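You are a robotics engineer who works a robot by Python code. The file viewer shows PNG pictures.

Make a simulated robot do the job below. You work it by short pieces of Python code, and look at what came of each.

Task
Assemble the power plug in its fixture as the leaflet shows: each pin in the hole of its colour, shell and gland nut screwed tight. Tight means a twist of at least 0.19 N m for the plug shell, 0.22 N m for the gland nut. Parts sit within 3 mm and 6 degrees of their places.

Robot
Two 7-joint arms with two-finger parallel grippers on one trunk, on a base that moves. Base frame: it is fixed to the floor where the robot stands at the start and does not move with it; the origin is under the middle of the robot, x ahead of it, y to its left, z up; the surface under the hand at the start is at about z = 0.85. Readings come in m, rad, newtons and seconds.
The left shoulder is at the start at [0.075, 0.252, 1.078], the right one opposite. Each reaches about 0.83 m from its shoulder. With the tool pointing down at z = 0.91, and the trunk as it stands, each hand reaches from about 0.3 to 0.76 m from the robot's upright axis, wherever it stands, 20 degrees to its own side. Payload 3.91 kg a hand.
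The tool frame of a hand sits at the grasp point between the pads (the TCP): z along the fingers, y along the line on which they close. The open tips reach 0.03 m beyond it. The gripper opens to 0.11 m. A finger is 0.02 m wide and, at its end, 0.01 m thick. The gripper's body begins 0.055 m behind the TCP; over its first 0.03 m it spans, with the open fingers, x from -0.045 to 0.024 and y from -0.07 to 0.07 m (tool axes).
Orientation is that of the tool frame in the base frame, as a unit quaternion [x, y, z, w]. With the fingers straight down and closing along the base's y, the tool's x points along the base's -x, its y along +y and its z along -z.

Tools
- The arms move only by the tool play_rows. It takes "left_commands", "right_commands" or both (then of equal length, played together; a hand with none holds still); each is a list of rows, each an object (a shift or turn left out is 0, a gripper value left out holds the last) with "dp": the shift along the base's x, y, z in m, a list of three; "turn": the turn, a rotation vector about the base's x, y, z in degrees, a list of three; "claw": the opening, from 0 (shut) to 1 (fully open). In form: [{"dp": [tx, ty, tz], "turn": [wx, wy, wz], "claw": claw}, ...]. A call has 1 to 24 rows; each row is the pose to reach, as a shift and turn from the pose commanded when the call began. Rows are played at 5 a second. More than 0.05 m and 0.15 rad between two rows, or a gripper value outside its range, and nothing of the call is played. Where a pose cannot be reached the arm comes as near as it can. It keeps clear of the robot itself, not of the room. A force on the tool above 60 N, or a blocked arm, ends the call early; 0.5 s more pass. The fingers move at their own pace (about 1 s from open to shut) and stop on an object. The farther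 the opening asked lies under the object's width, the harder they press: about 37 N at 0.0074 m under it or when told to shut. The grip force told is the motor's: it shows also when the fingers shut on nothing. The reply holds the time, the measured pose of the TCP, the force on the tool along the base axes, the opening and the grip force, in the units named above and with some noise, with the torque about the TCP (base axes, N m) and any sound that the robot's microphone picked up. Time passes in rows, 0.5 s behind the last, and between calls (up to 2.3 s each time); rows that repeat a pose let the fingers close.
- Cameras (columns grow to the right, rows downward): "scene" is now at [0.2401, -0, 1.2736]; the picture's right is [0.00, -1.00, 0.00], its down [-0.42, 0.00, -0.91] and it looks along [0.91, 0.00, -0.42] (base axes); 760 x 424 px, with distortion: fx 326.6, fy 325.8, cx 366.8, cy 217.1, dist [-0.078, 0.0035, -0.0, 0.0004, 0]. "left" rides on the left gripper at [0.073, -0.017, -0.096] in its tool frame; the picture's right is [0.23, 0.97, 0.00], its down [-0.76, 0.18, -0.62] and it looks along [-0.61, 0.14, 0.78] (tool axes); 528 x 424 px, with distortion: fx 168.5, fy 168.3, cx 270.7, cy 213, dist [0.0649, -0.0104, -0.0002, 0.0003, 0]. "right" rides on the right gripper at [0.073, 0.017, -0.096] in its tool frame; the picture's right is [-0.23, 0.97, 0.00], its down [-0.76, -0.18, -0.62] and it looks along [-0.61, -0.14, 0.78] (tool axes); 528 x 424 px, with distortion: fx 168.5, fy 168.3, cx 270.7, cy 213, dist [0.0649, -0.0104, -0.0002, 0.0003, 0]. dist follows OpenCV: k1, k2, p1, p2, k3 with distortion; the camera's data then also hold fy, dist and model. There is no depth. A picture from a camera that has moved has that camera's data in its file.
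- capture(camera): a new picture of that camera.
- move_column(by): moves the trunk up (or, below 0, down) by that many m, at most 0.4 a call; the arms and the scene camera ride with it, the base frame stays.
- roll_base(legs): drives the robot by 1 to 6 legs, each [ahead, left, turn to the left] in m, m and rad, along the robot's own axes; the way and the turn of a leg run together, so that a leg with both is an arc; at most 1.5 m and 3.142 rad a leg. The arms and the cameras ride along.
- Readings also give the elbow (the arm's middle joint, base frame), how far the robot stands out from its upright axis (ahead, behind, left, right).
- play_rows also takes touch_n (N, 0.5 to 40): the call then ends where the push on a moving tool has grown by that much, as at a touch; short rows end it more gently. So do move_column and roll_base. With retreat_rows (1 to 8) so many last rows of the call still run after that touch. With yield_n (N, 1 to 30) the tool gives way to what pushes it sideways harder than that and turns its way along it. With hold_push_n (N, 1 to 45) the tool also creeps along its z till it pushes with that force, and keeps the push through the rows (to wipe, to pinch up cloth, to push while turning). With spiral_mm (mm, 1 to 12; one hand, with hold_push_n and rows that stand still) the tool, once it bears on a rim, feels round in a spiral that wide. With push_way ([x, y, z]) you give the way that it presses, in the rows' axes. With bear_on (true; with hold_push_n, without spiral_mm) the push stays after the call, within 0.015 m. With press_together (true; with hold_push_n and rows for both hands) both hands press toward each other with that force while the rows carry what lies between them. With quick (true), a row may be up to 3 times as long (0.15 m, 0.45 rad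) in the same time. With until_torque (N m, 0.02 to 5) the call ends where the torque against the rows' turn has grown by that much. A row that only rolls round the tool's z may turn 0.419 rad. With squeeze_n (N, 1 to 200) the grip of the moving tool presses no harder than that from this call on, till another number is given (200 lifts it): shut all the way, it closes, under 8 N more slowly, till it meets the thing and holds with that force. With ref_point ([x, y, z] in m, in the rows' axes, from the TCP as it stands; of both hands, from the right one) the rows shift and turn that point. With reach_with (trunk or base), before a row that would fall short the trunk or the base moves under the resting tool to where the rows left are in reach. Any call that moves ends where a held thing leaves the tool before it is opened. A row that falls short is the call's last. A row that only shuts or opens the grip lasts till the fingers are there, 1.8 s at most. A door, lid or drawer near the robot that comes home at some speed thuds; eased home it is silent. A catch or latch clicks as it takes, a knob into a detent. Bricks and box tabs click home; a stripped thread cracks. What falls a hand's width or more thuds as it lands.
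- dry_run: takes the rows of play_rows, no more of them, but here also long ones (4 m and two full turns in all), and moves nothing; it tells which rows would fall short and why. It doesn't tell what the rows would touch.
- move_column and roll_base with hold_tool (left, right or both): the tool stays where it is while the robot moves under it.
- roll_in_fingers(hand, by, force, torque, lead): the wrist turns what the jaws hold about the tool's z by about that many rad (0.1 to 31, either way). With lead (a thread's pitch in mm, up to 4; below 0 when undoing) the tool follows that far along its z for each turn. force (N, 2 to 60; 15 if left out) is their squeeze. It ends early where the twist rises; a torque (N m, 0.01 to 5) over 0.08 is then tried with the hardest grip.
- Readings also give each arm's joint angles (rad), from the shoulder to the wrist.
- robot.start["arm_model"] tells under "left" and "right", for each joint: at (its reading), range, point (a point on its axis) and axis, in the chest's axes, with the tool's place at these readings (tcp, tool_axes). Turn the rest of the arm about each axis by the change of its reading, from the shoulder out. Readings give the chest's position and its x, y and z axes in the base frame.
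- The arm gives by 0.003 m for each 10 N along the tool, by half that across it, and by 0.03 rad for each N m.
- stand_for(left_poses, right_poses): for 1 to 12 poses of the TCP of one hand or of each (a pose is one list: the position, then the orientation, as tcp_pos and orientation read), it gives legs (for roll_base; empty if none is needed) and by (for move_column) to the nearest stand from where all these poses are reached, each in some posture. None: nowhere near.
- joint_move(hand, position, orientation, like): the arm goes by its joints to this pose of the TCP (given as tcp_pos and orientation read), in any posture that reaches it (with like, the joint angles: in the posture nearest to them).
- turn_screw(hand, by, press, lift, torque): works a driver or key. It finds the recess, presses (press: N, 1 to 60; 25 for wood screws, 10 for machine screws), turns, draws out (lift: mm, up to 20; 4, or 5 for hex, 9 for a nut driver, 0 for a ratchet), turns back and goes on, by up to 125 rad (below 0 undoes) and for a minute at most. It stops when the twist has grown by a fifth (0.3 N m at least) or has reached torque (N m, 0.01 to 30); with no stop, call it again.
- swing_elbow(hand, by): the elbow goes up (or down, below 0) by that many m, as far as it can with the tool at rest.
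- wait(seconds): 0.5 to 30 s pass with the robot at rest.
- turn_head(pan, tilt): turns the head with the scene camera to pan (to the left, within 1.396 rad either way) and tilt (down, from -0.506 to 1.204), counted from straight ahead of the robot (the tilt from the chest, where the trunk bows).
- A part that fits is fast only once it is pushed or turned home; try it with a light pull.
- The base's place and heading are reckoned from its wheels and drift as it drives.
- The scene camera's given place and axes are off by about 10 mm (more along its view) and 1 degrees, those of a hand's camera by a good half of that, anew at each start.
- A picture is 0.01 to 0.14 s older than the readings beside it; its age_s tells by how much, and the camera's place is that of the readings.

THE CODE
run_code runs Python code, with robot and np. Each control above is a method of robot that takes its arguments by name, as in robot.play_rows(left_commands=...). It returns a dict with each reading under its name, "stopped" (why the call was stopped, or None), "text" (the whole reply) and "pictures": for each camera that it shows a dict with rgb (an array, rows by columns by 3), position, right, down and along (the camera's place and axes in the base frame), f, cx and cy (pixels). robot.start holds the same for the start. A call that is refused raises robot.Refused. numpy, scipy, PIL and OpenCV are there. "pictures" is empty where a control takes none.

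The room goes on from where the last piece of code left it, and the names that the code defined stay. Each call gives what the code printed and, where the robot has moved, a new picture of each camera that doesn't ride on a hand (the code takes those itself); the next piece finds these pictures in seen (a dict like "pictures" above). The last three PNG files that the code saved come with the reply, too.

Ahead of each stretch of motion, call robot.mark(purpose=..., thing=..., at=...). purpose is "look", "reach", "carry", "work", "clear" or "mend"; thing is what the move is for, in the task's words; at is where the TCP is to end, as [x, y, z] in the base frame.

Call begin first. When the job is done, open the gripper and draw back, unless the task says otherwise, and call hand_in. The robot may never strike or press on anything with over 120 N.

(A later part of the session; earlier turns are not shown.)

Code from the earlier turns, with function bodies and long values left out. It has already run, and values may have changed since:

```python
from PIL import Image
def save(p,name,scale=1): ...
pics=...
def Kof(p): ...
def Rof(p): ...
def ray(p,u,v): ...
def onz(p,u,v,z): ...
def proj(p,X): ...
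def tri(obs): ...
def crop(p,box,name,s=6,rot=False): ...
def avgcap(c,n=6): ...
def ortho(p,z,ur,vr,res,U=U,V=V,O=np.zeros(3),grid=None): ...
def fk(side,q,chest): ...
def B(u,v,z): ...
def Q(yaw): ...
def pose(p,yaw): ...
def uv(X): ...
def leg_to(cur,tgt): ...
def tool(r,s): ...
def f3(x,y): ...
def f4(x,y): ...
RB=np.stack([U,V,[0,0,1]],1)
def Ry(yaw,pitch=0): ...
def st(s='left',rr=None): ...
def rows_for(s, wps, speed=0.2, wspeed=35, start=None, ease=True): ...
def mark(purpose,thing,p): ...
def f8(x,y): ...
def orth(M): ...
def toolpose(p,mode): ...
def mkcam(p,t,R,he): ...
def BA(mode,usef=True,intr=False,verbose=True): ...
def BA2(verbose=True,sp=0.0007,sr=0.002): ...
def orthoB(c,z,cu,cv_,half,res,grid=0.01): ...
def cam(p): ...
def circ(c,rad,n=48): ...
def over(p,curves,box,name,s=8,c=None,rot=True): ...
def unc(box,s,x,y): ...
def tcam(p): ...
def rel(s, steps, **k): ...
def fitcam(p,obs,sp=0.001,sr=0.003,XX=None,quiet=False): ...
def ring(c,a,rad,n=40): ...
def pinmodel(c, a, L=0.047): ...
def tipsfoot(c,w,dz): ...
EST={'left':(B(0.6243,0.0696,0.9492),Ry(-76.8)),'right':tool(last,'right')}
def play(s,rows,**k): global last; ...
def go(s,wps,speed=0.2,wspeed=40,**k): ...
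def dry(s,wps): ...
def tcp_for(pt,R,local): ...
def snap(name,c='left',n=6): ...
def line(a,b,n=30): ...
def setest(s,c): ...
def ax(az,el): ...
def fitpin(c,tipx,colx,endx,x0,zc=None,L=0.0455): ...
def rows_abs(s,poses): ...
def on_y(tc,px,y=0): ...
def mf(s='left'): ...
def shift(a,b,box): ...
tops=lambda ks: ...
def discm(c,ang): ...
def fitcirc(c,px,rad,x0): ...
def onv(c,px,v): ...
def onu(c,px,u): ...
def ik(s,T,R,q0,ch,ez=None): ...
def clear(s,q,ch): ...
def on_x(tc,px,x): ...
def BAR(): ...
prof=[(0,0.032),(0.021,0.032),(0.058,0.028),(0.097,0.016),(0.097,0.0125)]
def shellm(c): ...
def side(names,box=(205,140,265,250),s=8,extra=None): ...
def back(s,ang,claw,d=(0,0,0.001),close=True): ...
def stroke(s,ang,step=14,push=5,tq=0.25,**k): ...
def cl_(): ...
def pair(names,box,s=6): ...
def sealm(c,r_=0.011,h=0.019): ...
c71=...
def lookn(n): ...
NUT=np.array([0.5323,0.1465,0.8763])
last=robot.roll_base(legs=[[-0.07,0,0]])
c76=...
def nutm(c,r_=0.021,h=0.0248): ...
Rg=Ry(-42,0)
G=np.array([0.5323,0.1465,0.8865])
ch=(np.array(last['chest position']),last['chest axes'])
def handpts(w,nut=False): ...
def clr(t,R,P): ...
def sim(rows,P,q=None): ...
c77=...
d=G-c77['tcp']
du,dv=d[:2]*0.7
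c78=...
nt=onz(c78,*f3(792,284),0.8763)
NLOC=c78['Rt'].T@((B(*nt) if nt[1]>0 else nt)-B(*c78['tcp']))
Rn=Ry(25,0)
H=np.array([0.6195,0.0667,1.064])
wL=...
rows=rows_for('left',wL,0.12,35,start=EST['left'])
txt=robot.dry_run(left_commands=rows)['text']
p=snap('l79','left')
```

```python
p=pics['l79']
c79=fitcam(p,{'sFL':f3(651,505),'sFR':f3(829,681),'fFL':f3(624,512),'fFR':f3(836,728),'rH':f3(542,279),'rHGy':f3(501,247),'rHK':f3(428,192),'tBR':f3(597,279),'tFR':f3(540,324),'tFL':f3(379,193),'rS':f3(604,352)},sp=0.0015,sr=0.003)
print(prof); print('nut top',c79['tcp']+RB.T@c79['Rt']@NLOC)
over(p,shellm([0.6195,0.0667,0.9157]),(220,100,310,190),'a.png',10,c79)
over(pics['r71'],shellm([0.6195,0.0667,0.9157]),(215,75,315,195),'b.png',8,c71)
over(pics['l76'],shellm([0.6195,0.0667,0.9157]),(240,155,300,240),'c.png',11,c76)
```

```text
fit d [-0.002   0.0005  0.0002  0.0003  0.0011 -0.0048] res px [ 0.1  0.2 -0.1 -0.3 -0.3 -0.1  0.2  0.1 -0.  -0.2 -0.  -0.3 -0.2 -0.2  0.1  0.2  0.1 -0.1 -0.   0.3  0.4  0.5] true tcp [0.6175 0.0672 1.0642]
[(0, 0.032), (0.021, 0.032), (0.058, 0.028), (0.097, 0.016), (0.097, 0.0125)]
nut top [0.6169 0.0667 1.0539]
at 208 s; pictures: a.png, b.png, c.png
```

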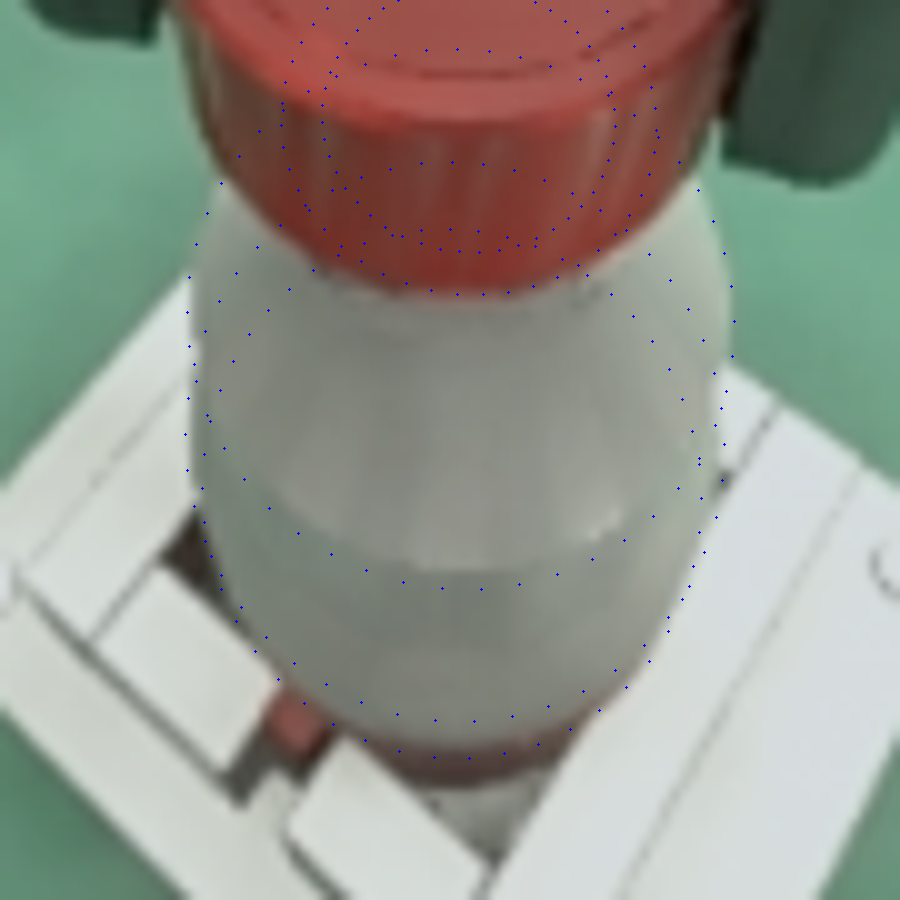

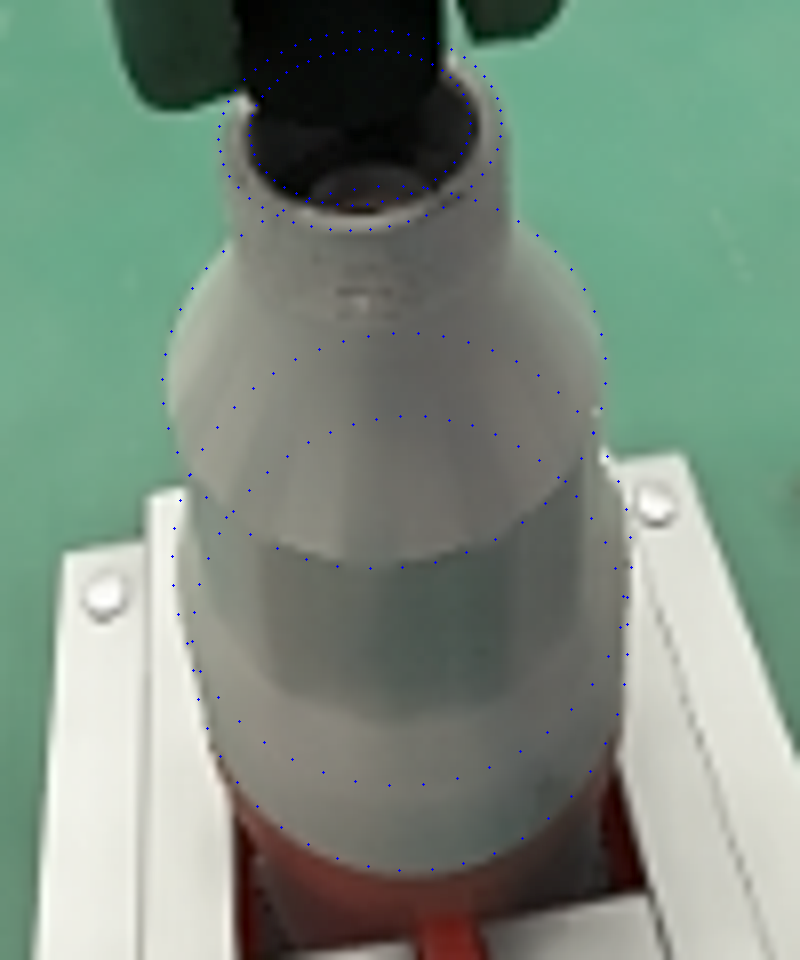

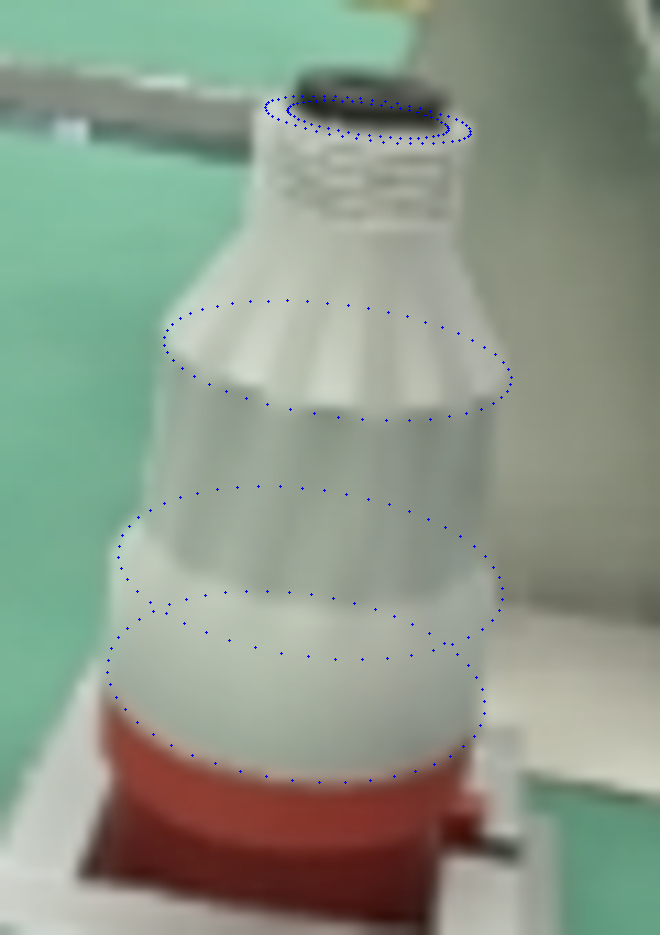

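```python
rel('left',[(0.0012,0.0002,-0.002),(0.0026,0.0004,-0.0055),(0.003,0.0005,-0.009),(0.003,0.0005,-0.012),(0.003,0.0005,-0.0135)],touch_n=4)
p=snap('l80','left'); crop(p,(0,0,528,300),'a.png',3,True)
```

```text
t=209.6 left uvz [0.6224 0.0669 1.0481] ypr [24.79  0.12  0.11] F [0.5 0.3 0.4] T [0.03 0.01 0.02] w 0.0399 g 14.0 stop None
   q [1.45, 0.684, -1.328, 2.208, 1.447, -1.751, 1.922] elbow [0.571 0.371 1.186] chest [ 0.2793 -0.0716  1.2583] {"left joints allow a turn about the tool's z of": [4.887, -1.047]}
   est [0.6225 0.0672 1.0505] [25.  0.  0.]
at 210 s; pictures: scene, a.png
```

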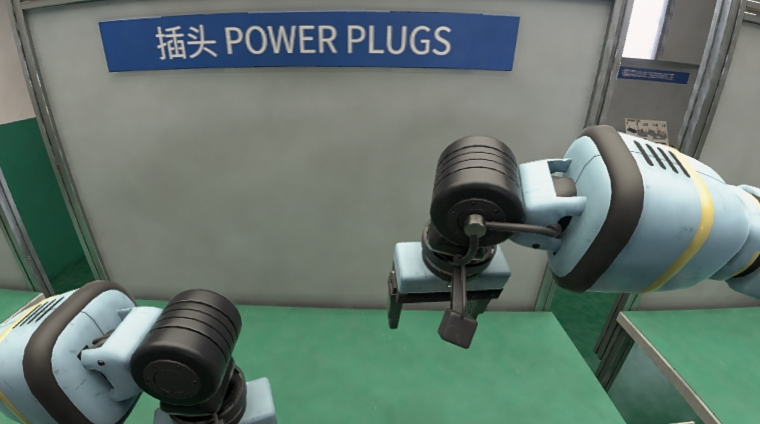

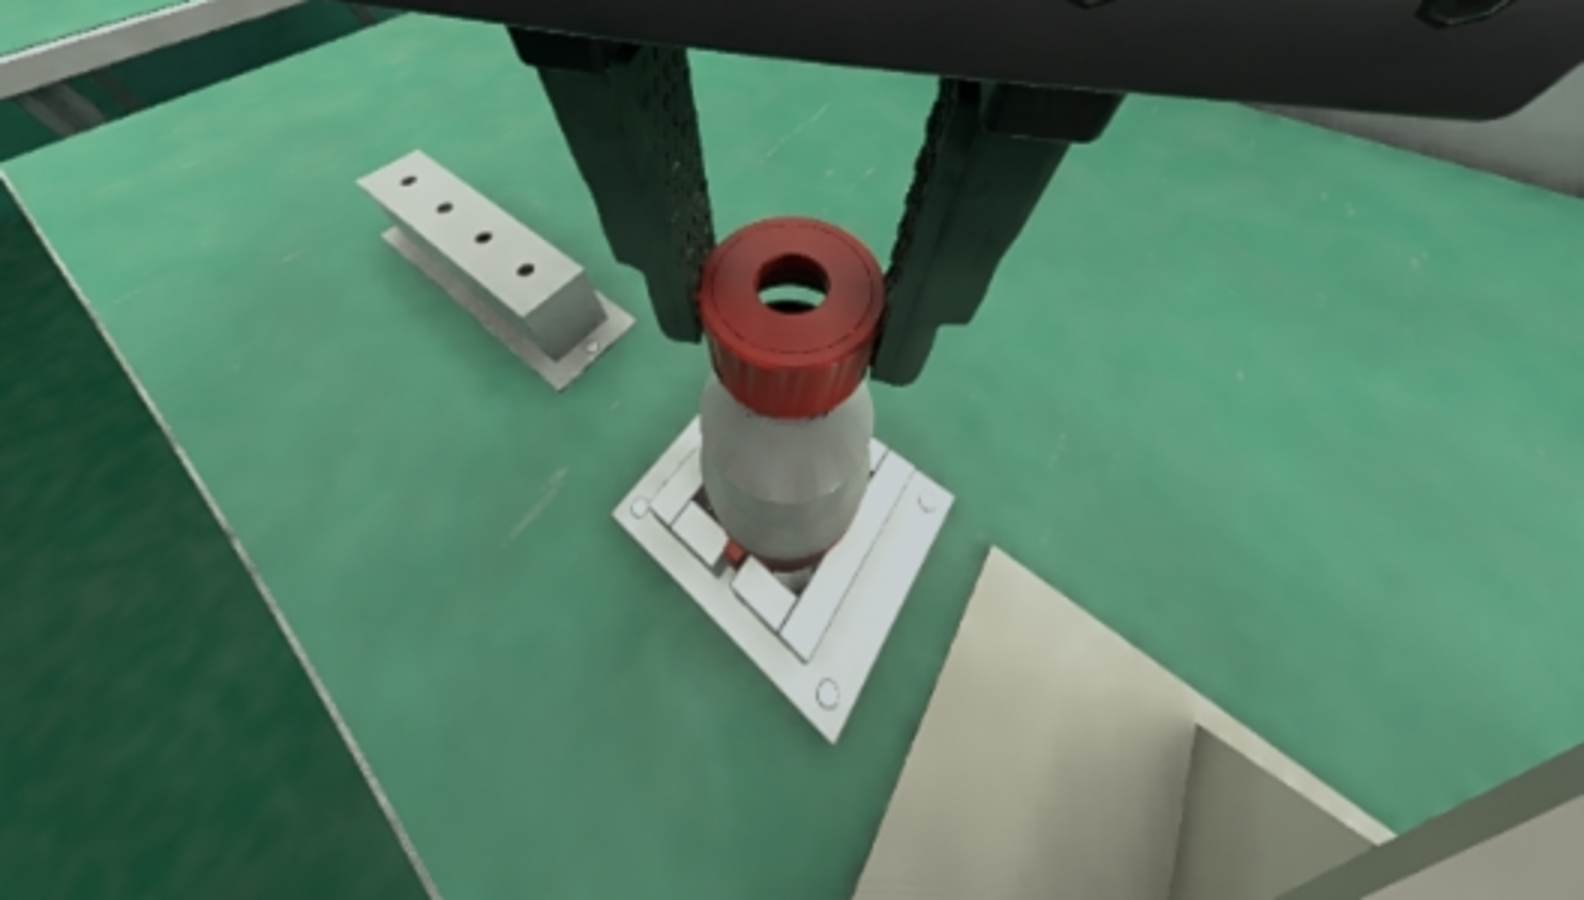

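```python
p=pics['l80']
c80=fitcam(p,{'sFL':f3(639,508),'sFR':f3(827,694),'fFL':f3(611,514),'fFR':f3(834,746),'rH':f3(526,270),'rHGy':f3(483,238),'rHK':f3(408,181),'tBR':f3(584,269),'tFR':f3(524,318),'tFL':f3(357,181),'rS':f3(592,347)},sp=0.003,sr=0.003)
nt=c80['tcp']+RB.T@c80['Rt']@NLOC; print('nut top',nt)
cc=[0.6203,0.0674]
over(p,shellm([*cc,0.9157])[:4]+[circ([*cc,1.0172],0.0112,30),circ(nt-[0,0,0.0248],0.017,40)],(220,105,310,230),'a.png',9,c80)
```

```text
fit d [-0.0007  0.0009 -0.     -0.0012 -0.0001 -0.0069] res px [-0.1  0.5 -0.  -0.6 -0.3 -0.3  0.1  0.3 -0.  -0.3 -0.2 -0.1 -0.3 -0.   0.1 -0.2  0.4  0.3  0.   0.1  0.3  0.4] true tcp [0.6218 0.0681 1.0505]
nut top [0.6213 0.0676 1.0402]
at 210 s; pictures: a.png
```

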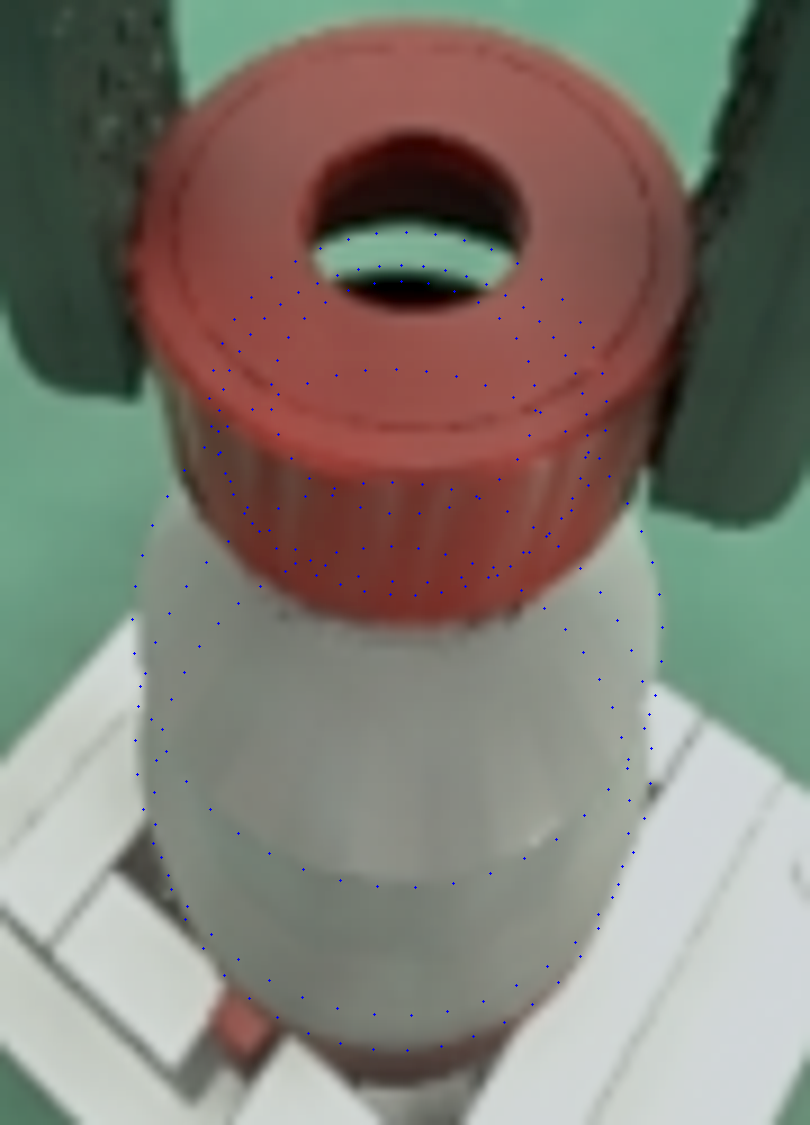

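```python
rel('left',[(-0.0005,-0.0001,-z) for z in np.arange(0.002,0.0181,0.002)],touch_n=5)
p=snap('l81','left'); crop(p,(0,0,528,300),'a.png',3,True); over(p,shellm([*cc,0.9157])[:3],(220,105,310,230),'b.png',8)
```

```text
t=211.6 left uvz [0.6211 0.0664 1.0389] ypr [25.25  0.01  0.23] F [-0.6 -0.2  0.1] T [-0.    0.04  0.03] w 0.0399 g 14.1 stop stopped in row 7 (left hand): the force on the tool changed by as much as was asked; the commanded pose now lies on the row's line, as far along as the tool got
   q [1.431, 0.684, -1.342, 2.211, 1.414, -1.738, 1.93] elbow [0.568 0.366 1.181] chest [ 0.2792 -0.0716  1.2583] {"left joints allow a turn about the tool's z of": [4.887, -1.047], 'stopped in row 7 (left hand)': "the force on the tool changed by as much as was asked; the commanded pose now lies on the row's line, as far along as the tool got"}
   est [0.622  0.0671 1.0389] [25.  0.  0.]
at 212 s; pictures: scene, a.png, b.png
```

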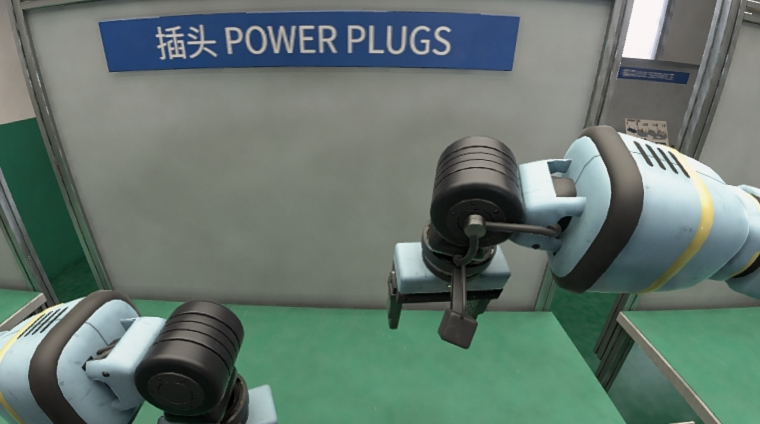

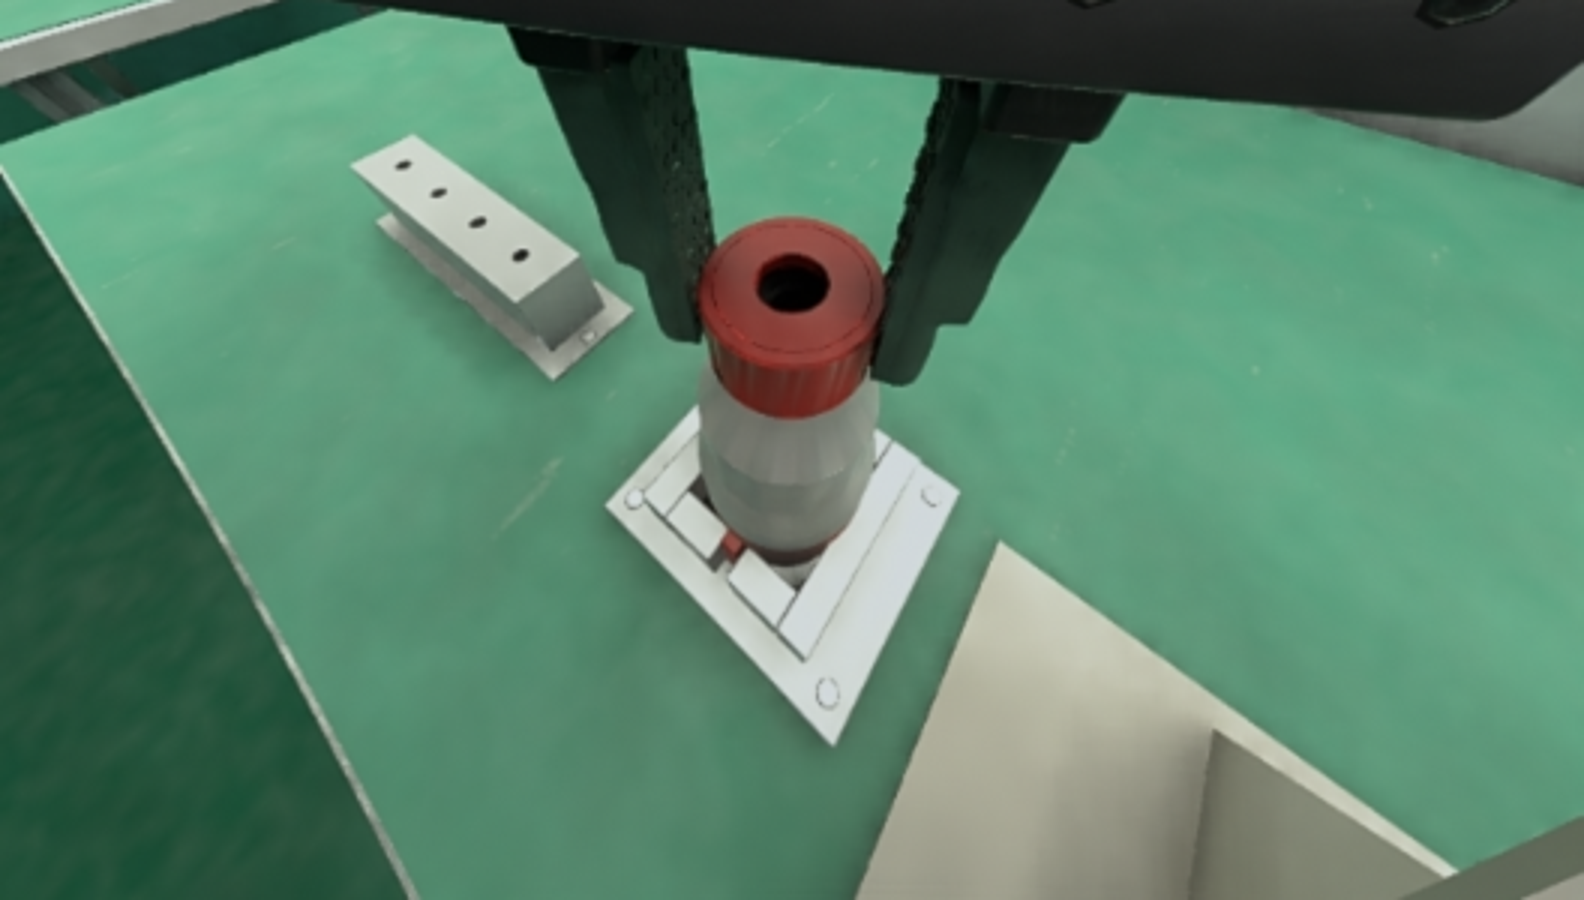

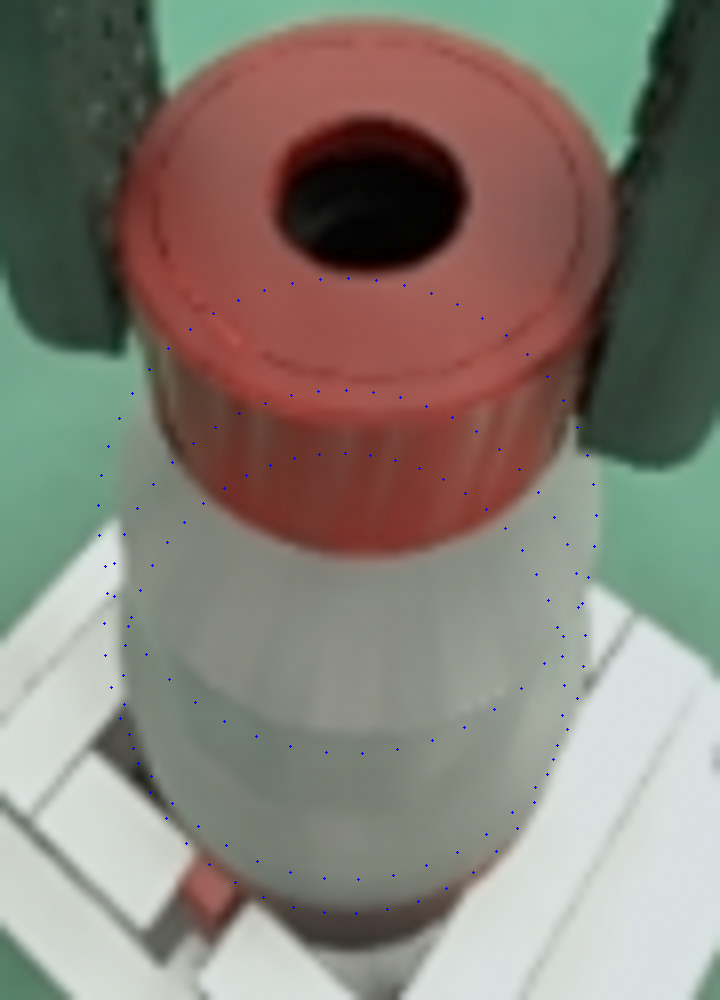

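```python
c81=fitcam(pics['l81'],{'sFL':f3(634,499),'sFR':f3(828,693),'fFL':f3(605,506),'fFR':f3(834,747),'rH':f3(520,255),'rHGy':f3(477,222),'rHK':f3(403,165),'tBR':f3(579,254),'tFR':f3(518,304),'tFL':f3(350,165),'rS':f3(589,337)},sp=0.003,sr=0.003)
print(c81['tcp']+RB.T@c81['Rt']@NLOC)
print(robot.dry_run(left_commands=[{'turn':[0,0,-float(a)]} for a in np.linspace(12,230,19)])['text'])
print((fk('left',last['left_joint angles'],ch)[0]@RB).round(3))
```

```text
fit d [-0.0007  0.0004  0.0004  0.0001 -0.0011  0.0008] res px [-0.2  0.4  0.2 -0.6 -0.5 -0.1 -0.1  0.3 -0.2 -0.4 -0.3 -0.3  0.  -0.2 -0.2 -0.4  0.6  0.4  0.1  0.1  0.6  0.9] true tcp [0.6213 0.0675 1.0393]
[0.6207 0.067  1.0291]
every row is in reach
[[0.301 0.11  1.255]
 [0.301 0.18  1.255]
 [0.376 0.242 1.233]
 [0.569 0.366 1.183]
 [0.606 0.271 1.195]
 [0.623 0.066 1.229]
 [0.623 0.066 1.174]
 [0.623 0.066 1.039]]
at 212 s; pictures: scene
```

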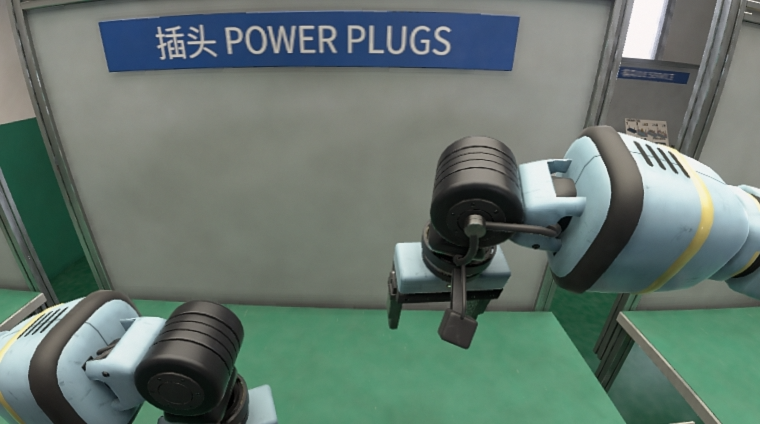

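```python
mark('work','gland nut',(0.6213,0.0671,1.033))
stroke('left',230,step=14,push=5,tq=0.16)
p=snap('l82','left'); crop(p,(0,0,528,300),'a.png',3,True); print(last['text'][:300])
```

```text
t=215.6 left uvz [0.6217 0.0664 1.0383] ypr [155.02  -0.21   0.1 ] F [-1.8 -0.   4.8] T [0.02 0.05 0.03] w 0.0399 g 14.2 stop None
   q [1.527, 0.698, -1.454, 2.204, 1.452, -1.651, -2.08] elbow [0.567 0.37  1.205] chest [ 0.2787 -0.0717  1.2584] {"left joints allow a turn about the tool's z of": [0.873, -5.061]}
   est [0.6217 0.0664 1.0383] [155.02  -0.21   0.1 ]
clock: 215.6
left_tcp_pos: [0.5801, -0.2332, 1.0383]
left_orientation: [0.895, -0.446, -0.002, 0.0]
left_ft_force: [-1.6, 0.8, 4.8]
left_wrist_torque: [0.04, 0.03, 0.03]
left_gripper_width: 0.0399
left_finger_force: 14.2
left_joint angles: [1.527, 0.698, -1.454, 2.204, 1.452, -1.651, -2.08]
left_elb
at 216 s; pictures: scene, a.png
```

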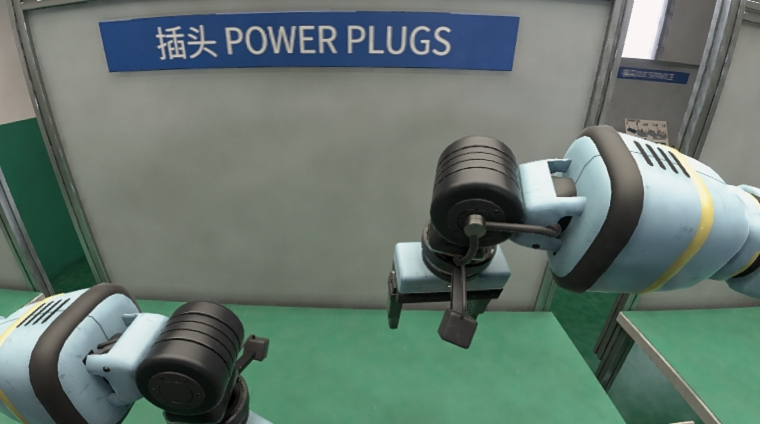

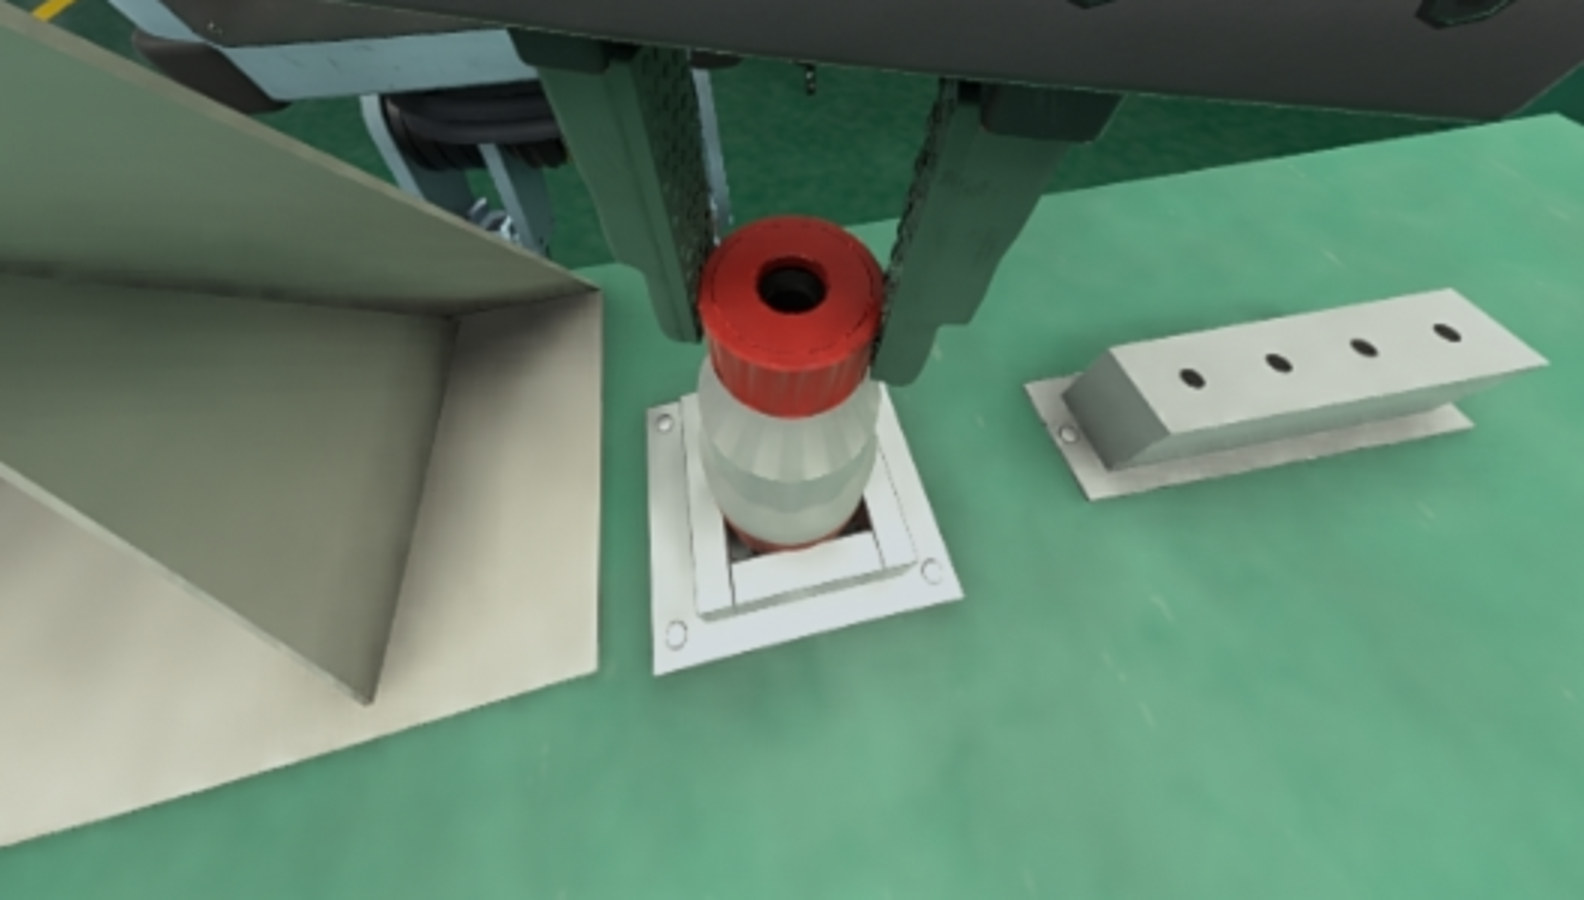

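```python
c82=fitcam(pics['l82'],{'sFR':f3(665,423),'sBL':f3(931,571),'fFR':f3(646,409),'fBL':f3(964,597),'rH':f3(1192,378),'rHGy':f3(1279,362),'rHK':f3(1447,332),'tBR':f3(1170,435),'tFR':f3(1113,347),'tFL':f3(1451,288),'rS':f3(1068,433)},sp=0.003,sr=0.003)
back('left',230,0.46,d=(-0.0004,0,0.0012))
assert last['stopped'] is None and 0.038<last['left_gripper_width']<0.042
p=snap('l83','left'); crop(p,(0,0,528,300),'a.png',3,True)
stroke('left',230,step=14,push=5,tq=0.16)
p=snap('l84','left'); crop(p,(0,0,528,300),'b.png',3,True)
```

```text
fit d [-0.0005  0.     -0.0007 -0.     -0.0073  0.0085] res px [ 0.2  0.4 -0.8  0.5  0.1 -0.3  0.2 -0.8  0.1  0.1  0.3 -0.1  0.2 -0.  -0.6  0.7  1.3 -0.3 -0.3 -0.1 -0.5 -0. ] true tcp [0.6212 0.0665 1.0376]
t=219.7 left uvz [0.6202 0.0673 1.0358] ypr [24.91  0.    0.11] F [-1.3  0.5  0.6] T [-0.05  0.02  0.02] w 0.0411 g 14.1 stop None
   q [1.417, 0.684, -1.339, 2.211, 1.405, -1.74, 1.925] elbow [0.568 0.366 1.181] chest [ 0.279  -0.0716  1.2586] {"left joints allow a turn about the tool's z of": [4.887, -1.047]}
   est [0.6213 0.0664 1.0395] [25.02 -0.21  0.1 ]
t=223.7 left uvz [0.6199 0.067  1.0352] ypr [155.28  -0.1    0.05] F [-1.3  0.2  5.5] T [-0.04  0.05  0.02] w 0.0411 g 13.5 stop None
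   q [1.522, 0.698, -1.457, 2.208, 1.445, -1.649, -2.075] elbow [0.568 0.371 1.206] chest [ 0.2786 -0.0716  1.2586] {"left joints allow a turn about the tool's z of": [0.873, -5.061]}
   est [0.6199 0.067  1.0352] [155.28  -0.1    0.05]
at 224 s; pictures: scene, a.png, b.png
```

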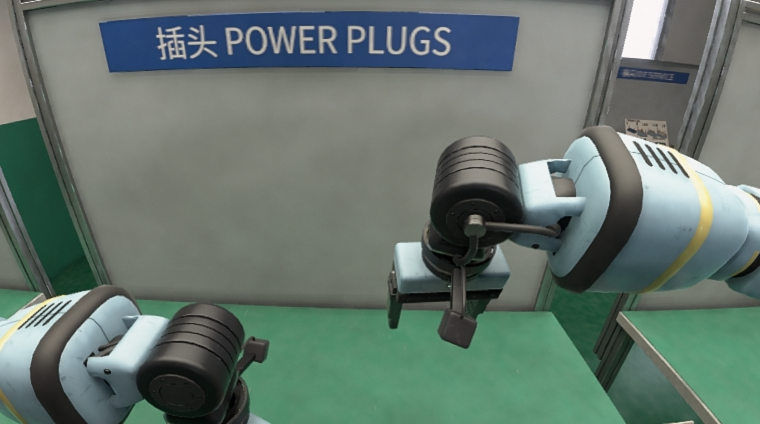

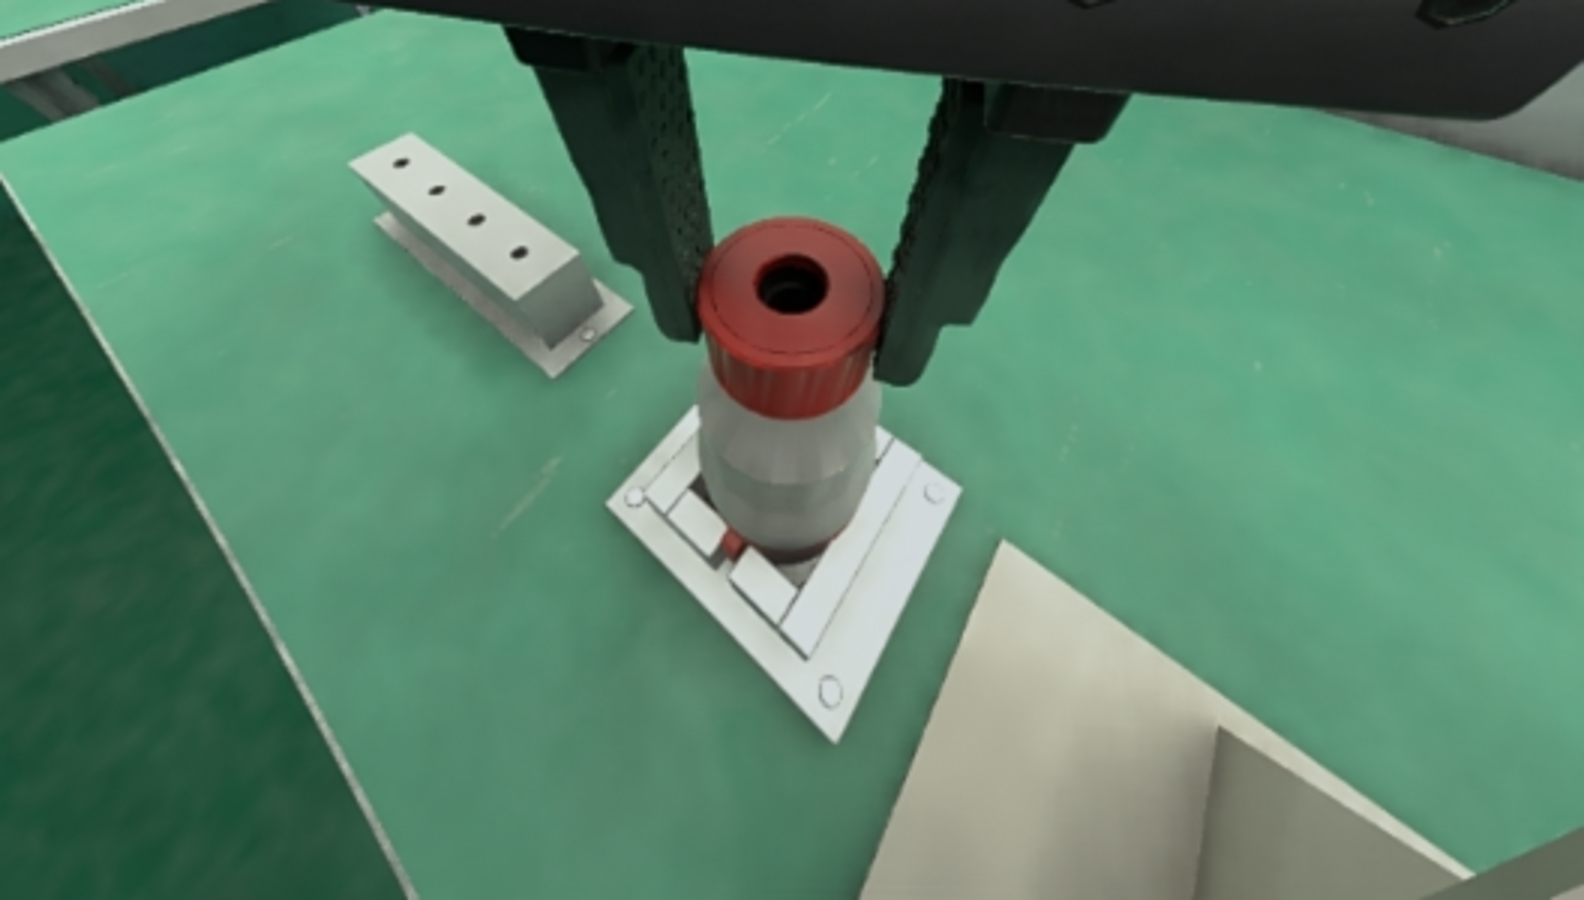

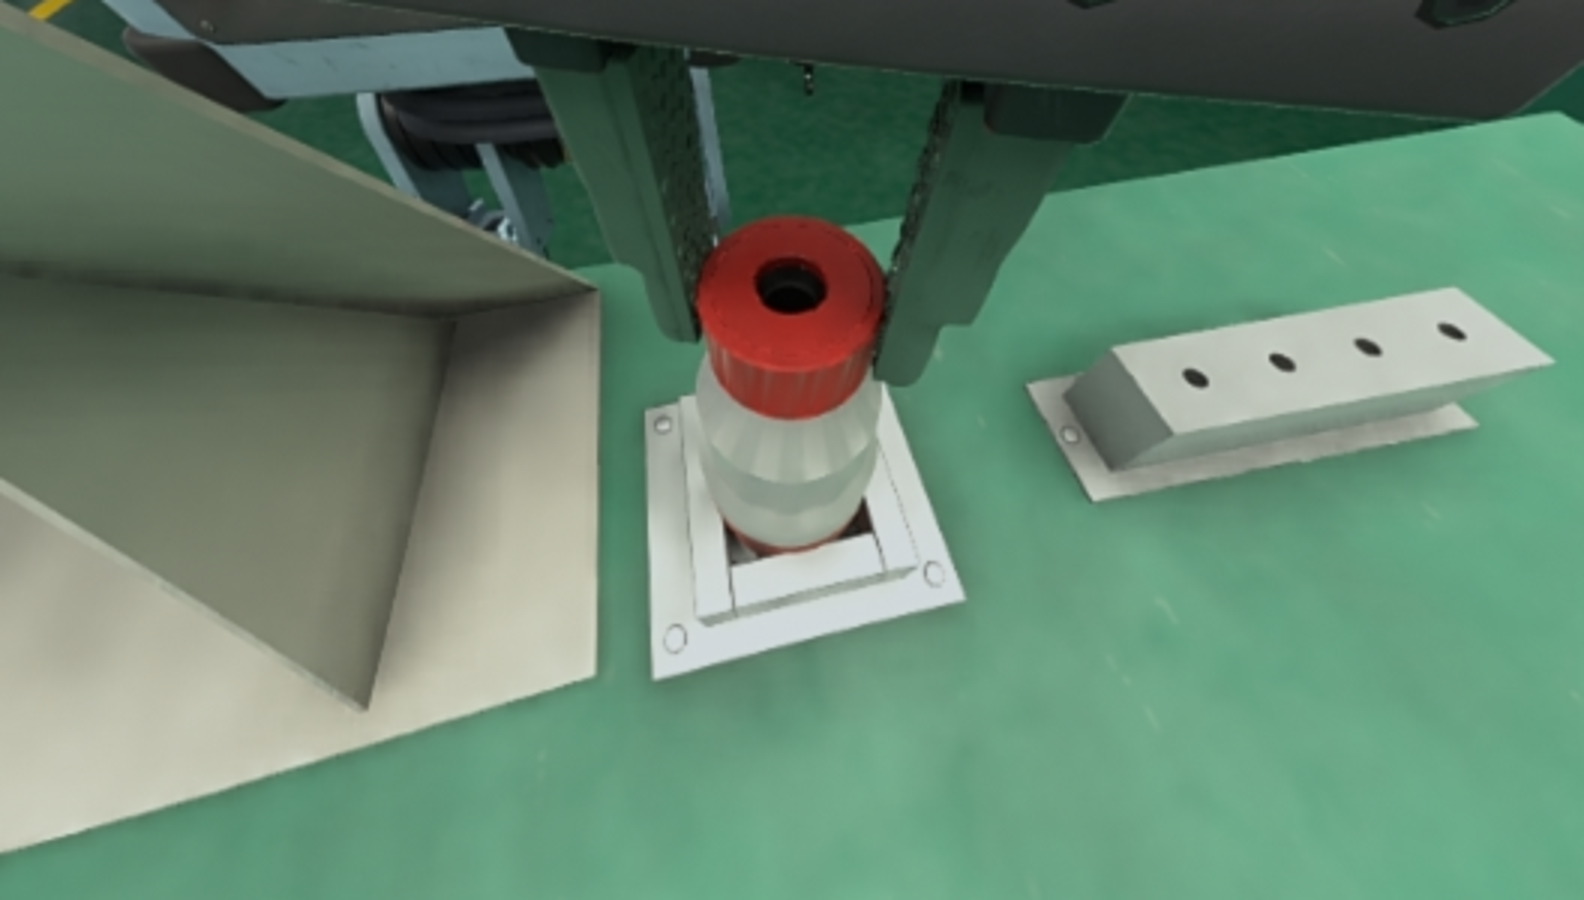

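```python
back('left',230,0.46,d=(-0.0004,0,0.0012))
assert last['stopped'] is None and 0.038<last['left_gripper_width']<0.042
p=snap('l85','left')
stroke('left',230,step=10,push=5,tq=0.14)
p=snap('l86','left'); crop(p,(0,0,528,300),'b.png',3,True)
```

```text
t=228.0 left uvz [0.6199 0.0675 1.0347] ypr [25.25 -0.11  0.  ] F [ 0.6 -0.   0.9] T [0.   0.01 0.  ] w 0.041 g 13.2 stop None
   q [1.398, 0.682, -1.323, 2.215, 1.391, -1.752, 1.927] elbow [0.566 0.368 1.174] chest [ 0.2791 -0.0717  1.2585] {"left joints allow a turn about the tool's z of": [4.887, -1.047]}
   est [0.6195 0.067  1.0364] [25.28 -0.1   0.05]
t=233.2 left uvz [0.6202 0.0667 1.0337] ypr [155.02   0.05   0.1 ] F [-0.8 -0.3  5.2] T [0.06 0.01 0.02] w 0.041 g 13.5 stop None
   q [1.513, 0.702, -1.454, 2.211, 1.436, -1.649, -2.077] elbow [0.569 0.37  1.203] chest [ 0.2788 -0.0716  1.2585] {"left joints allow a turn about the tool's z of": [0.873, -5.061]}
   est [0.6202 0.0667 1.0337] [155.02   0.05   0.1 ]
at 233 s; pictures: scene, b.png
```

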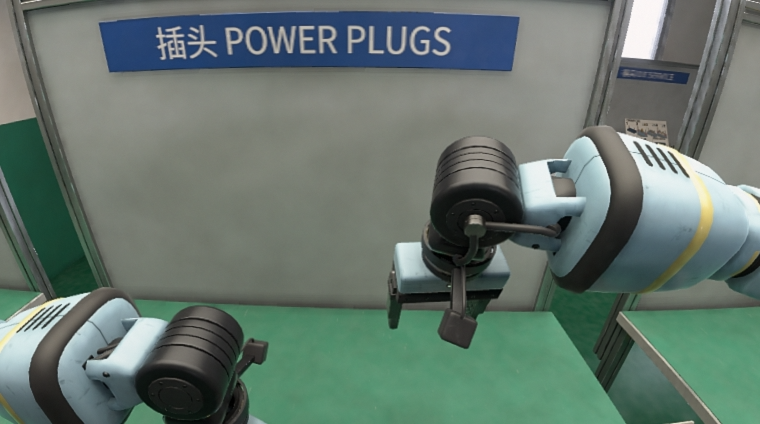

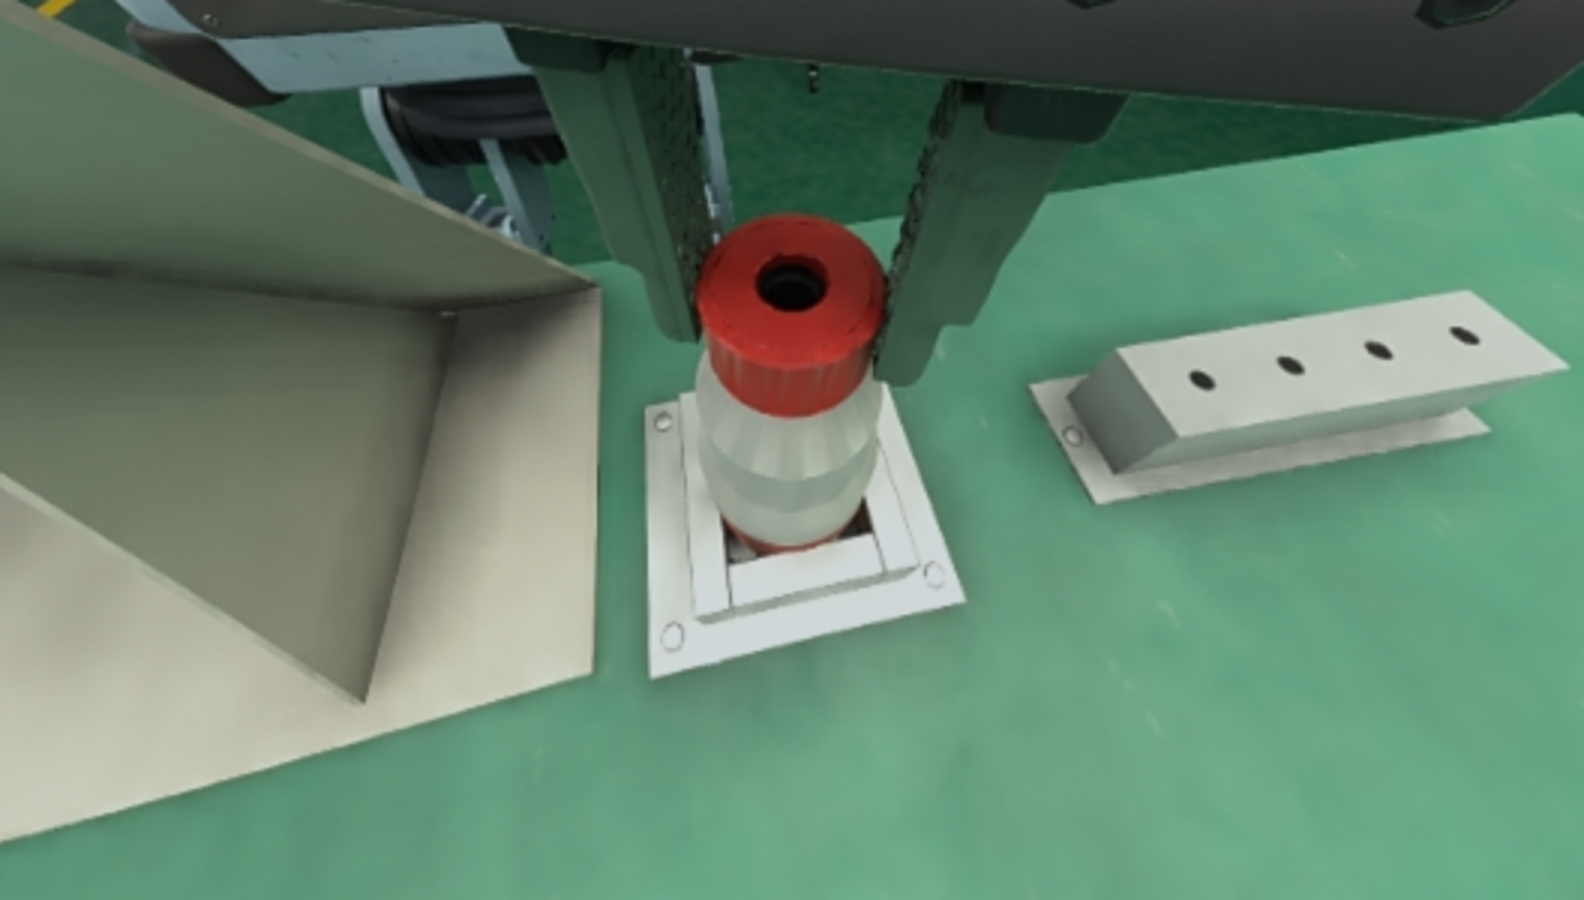

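```python
def holes(names,box=(245,185,285,225),s=13,g=0.45):
    ims=[]
    for n in names:
        im=np.array(Image.fromarray(pics[n]['rgb']).crop(box).resize(((box[2]-box[0])*s,(box[3]-box[1])*s),Image.BICUBIC).rotate(180)); ims.append((255*(im/255.)**g).astype(np.uint8))
    return np.hstack(ims)
Image.fromarray(np.vstack([holes(['l82','l84','l86']),holes(['l81','l83','l85'])])).save('a.png')
```

```text
at 233 s; pictures: a.png
```

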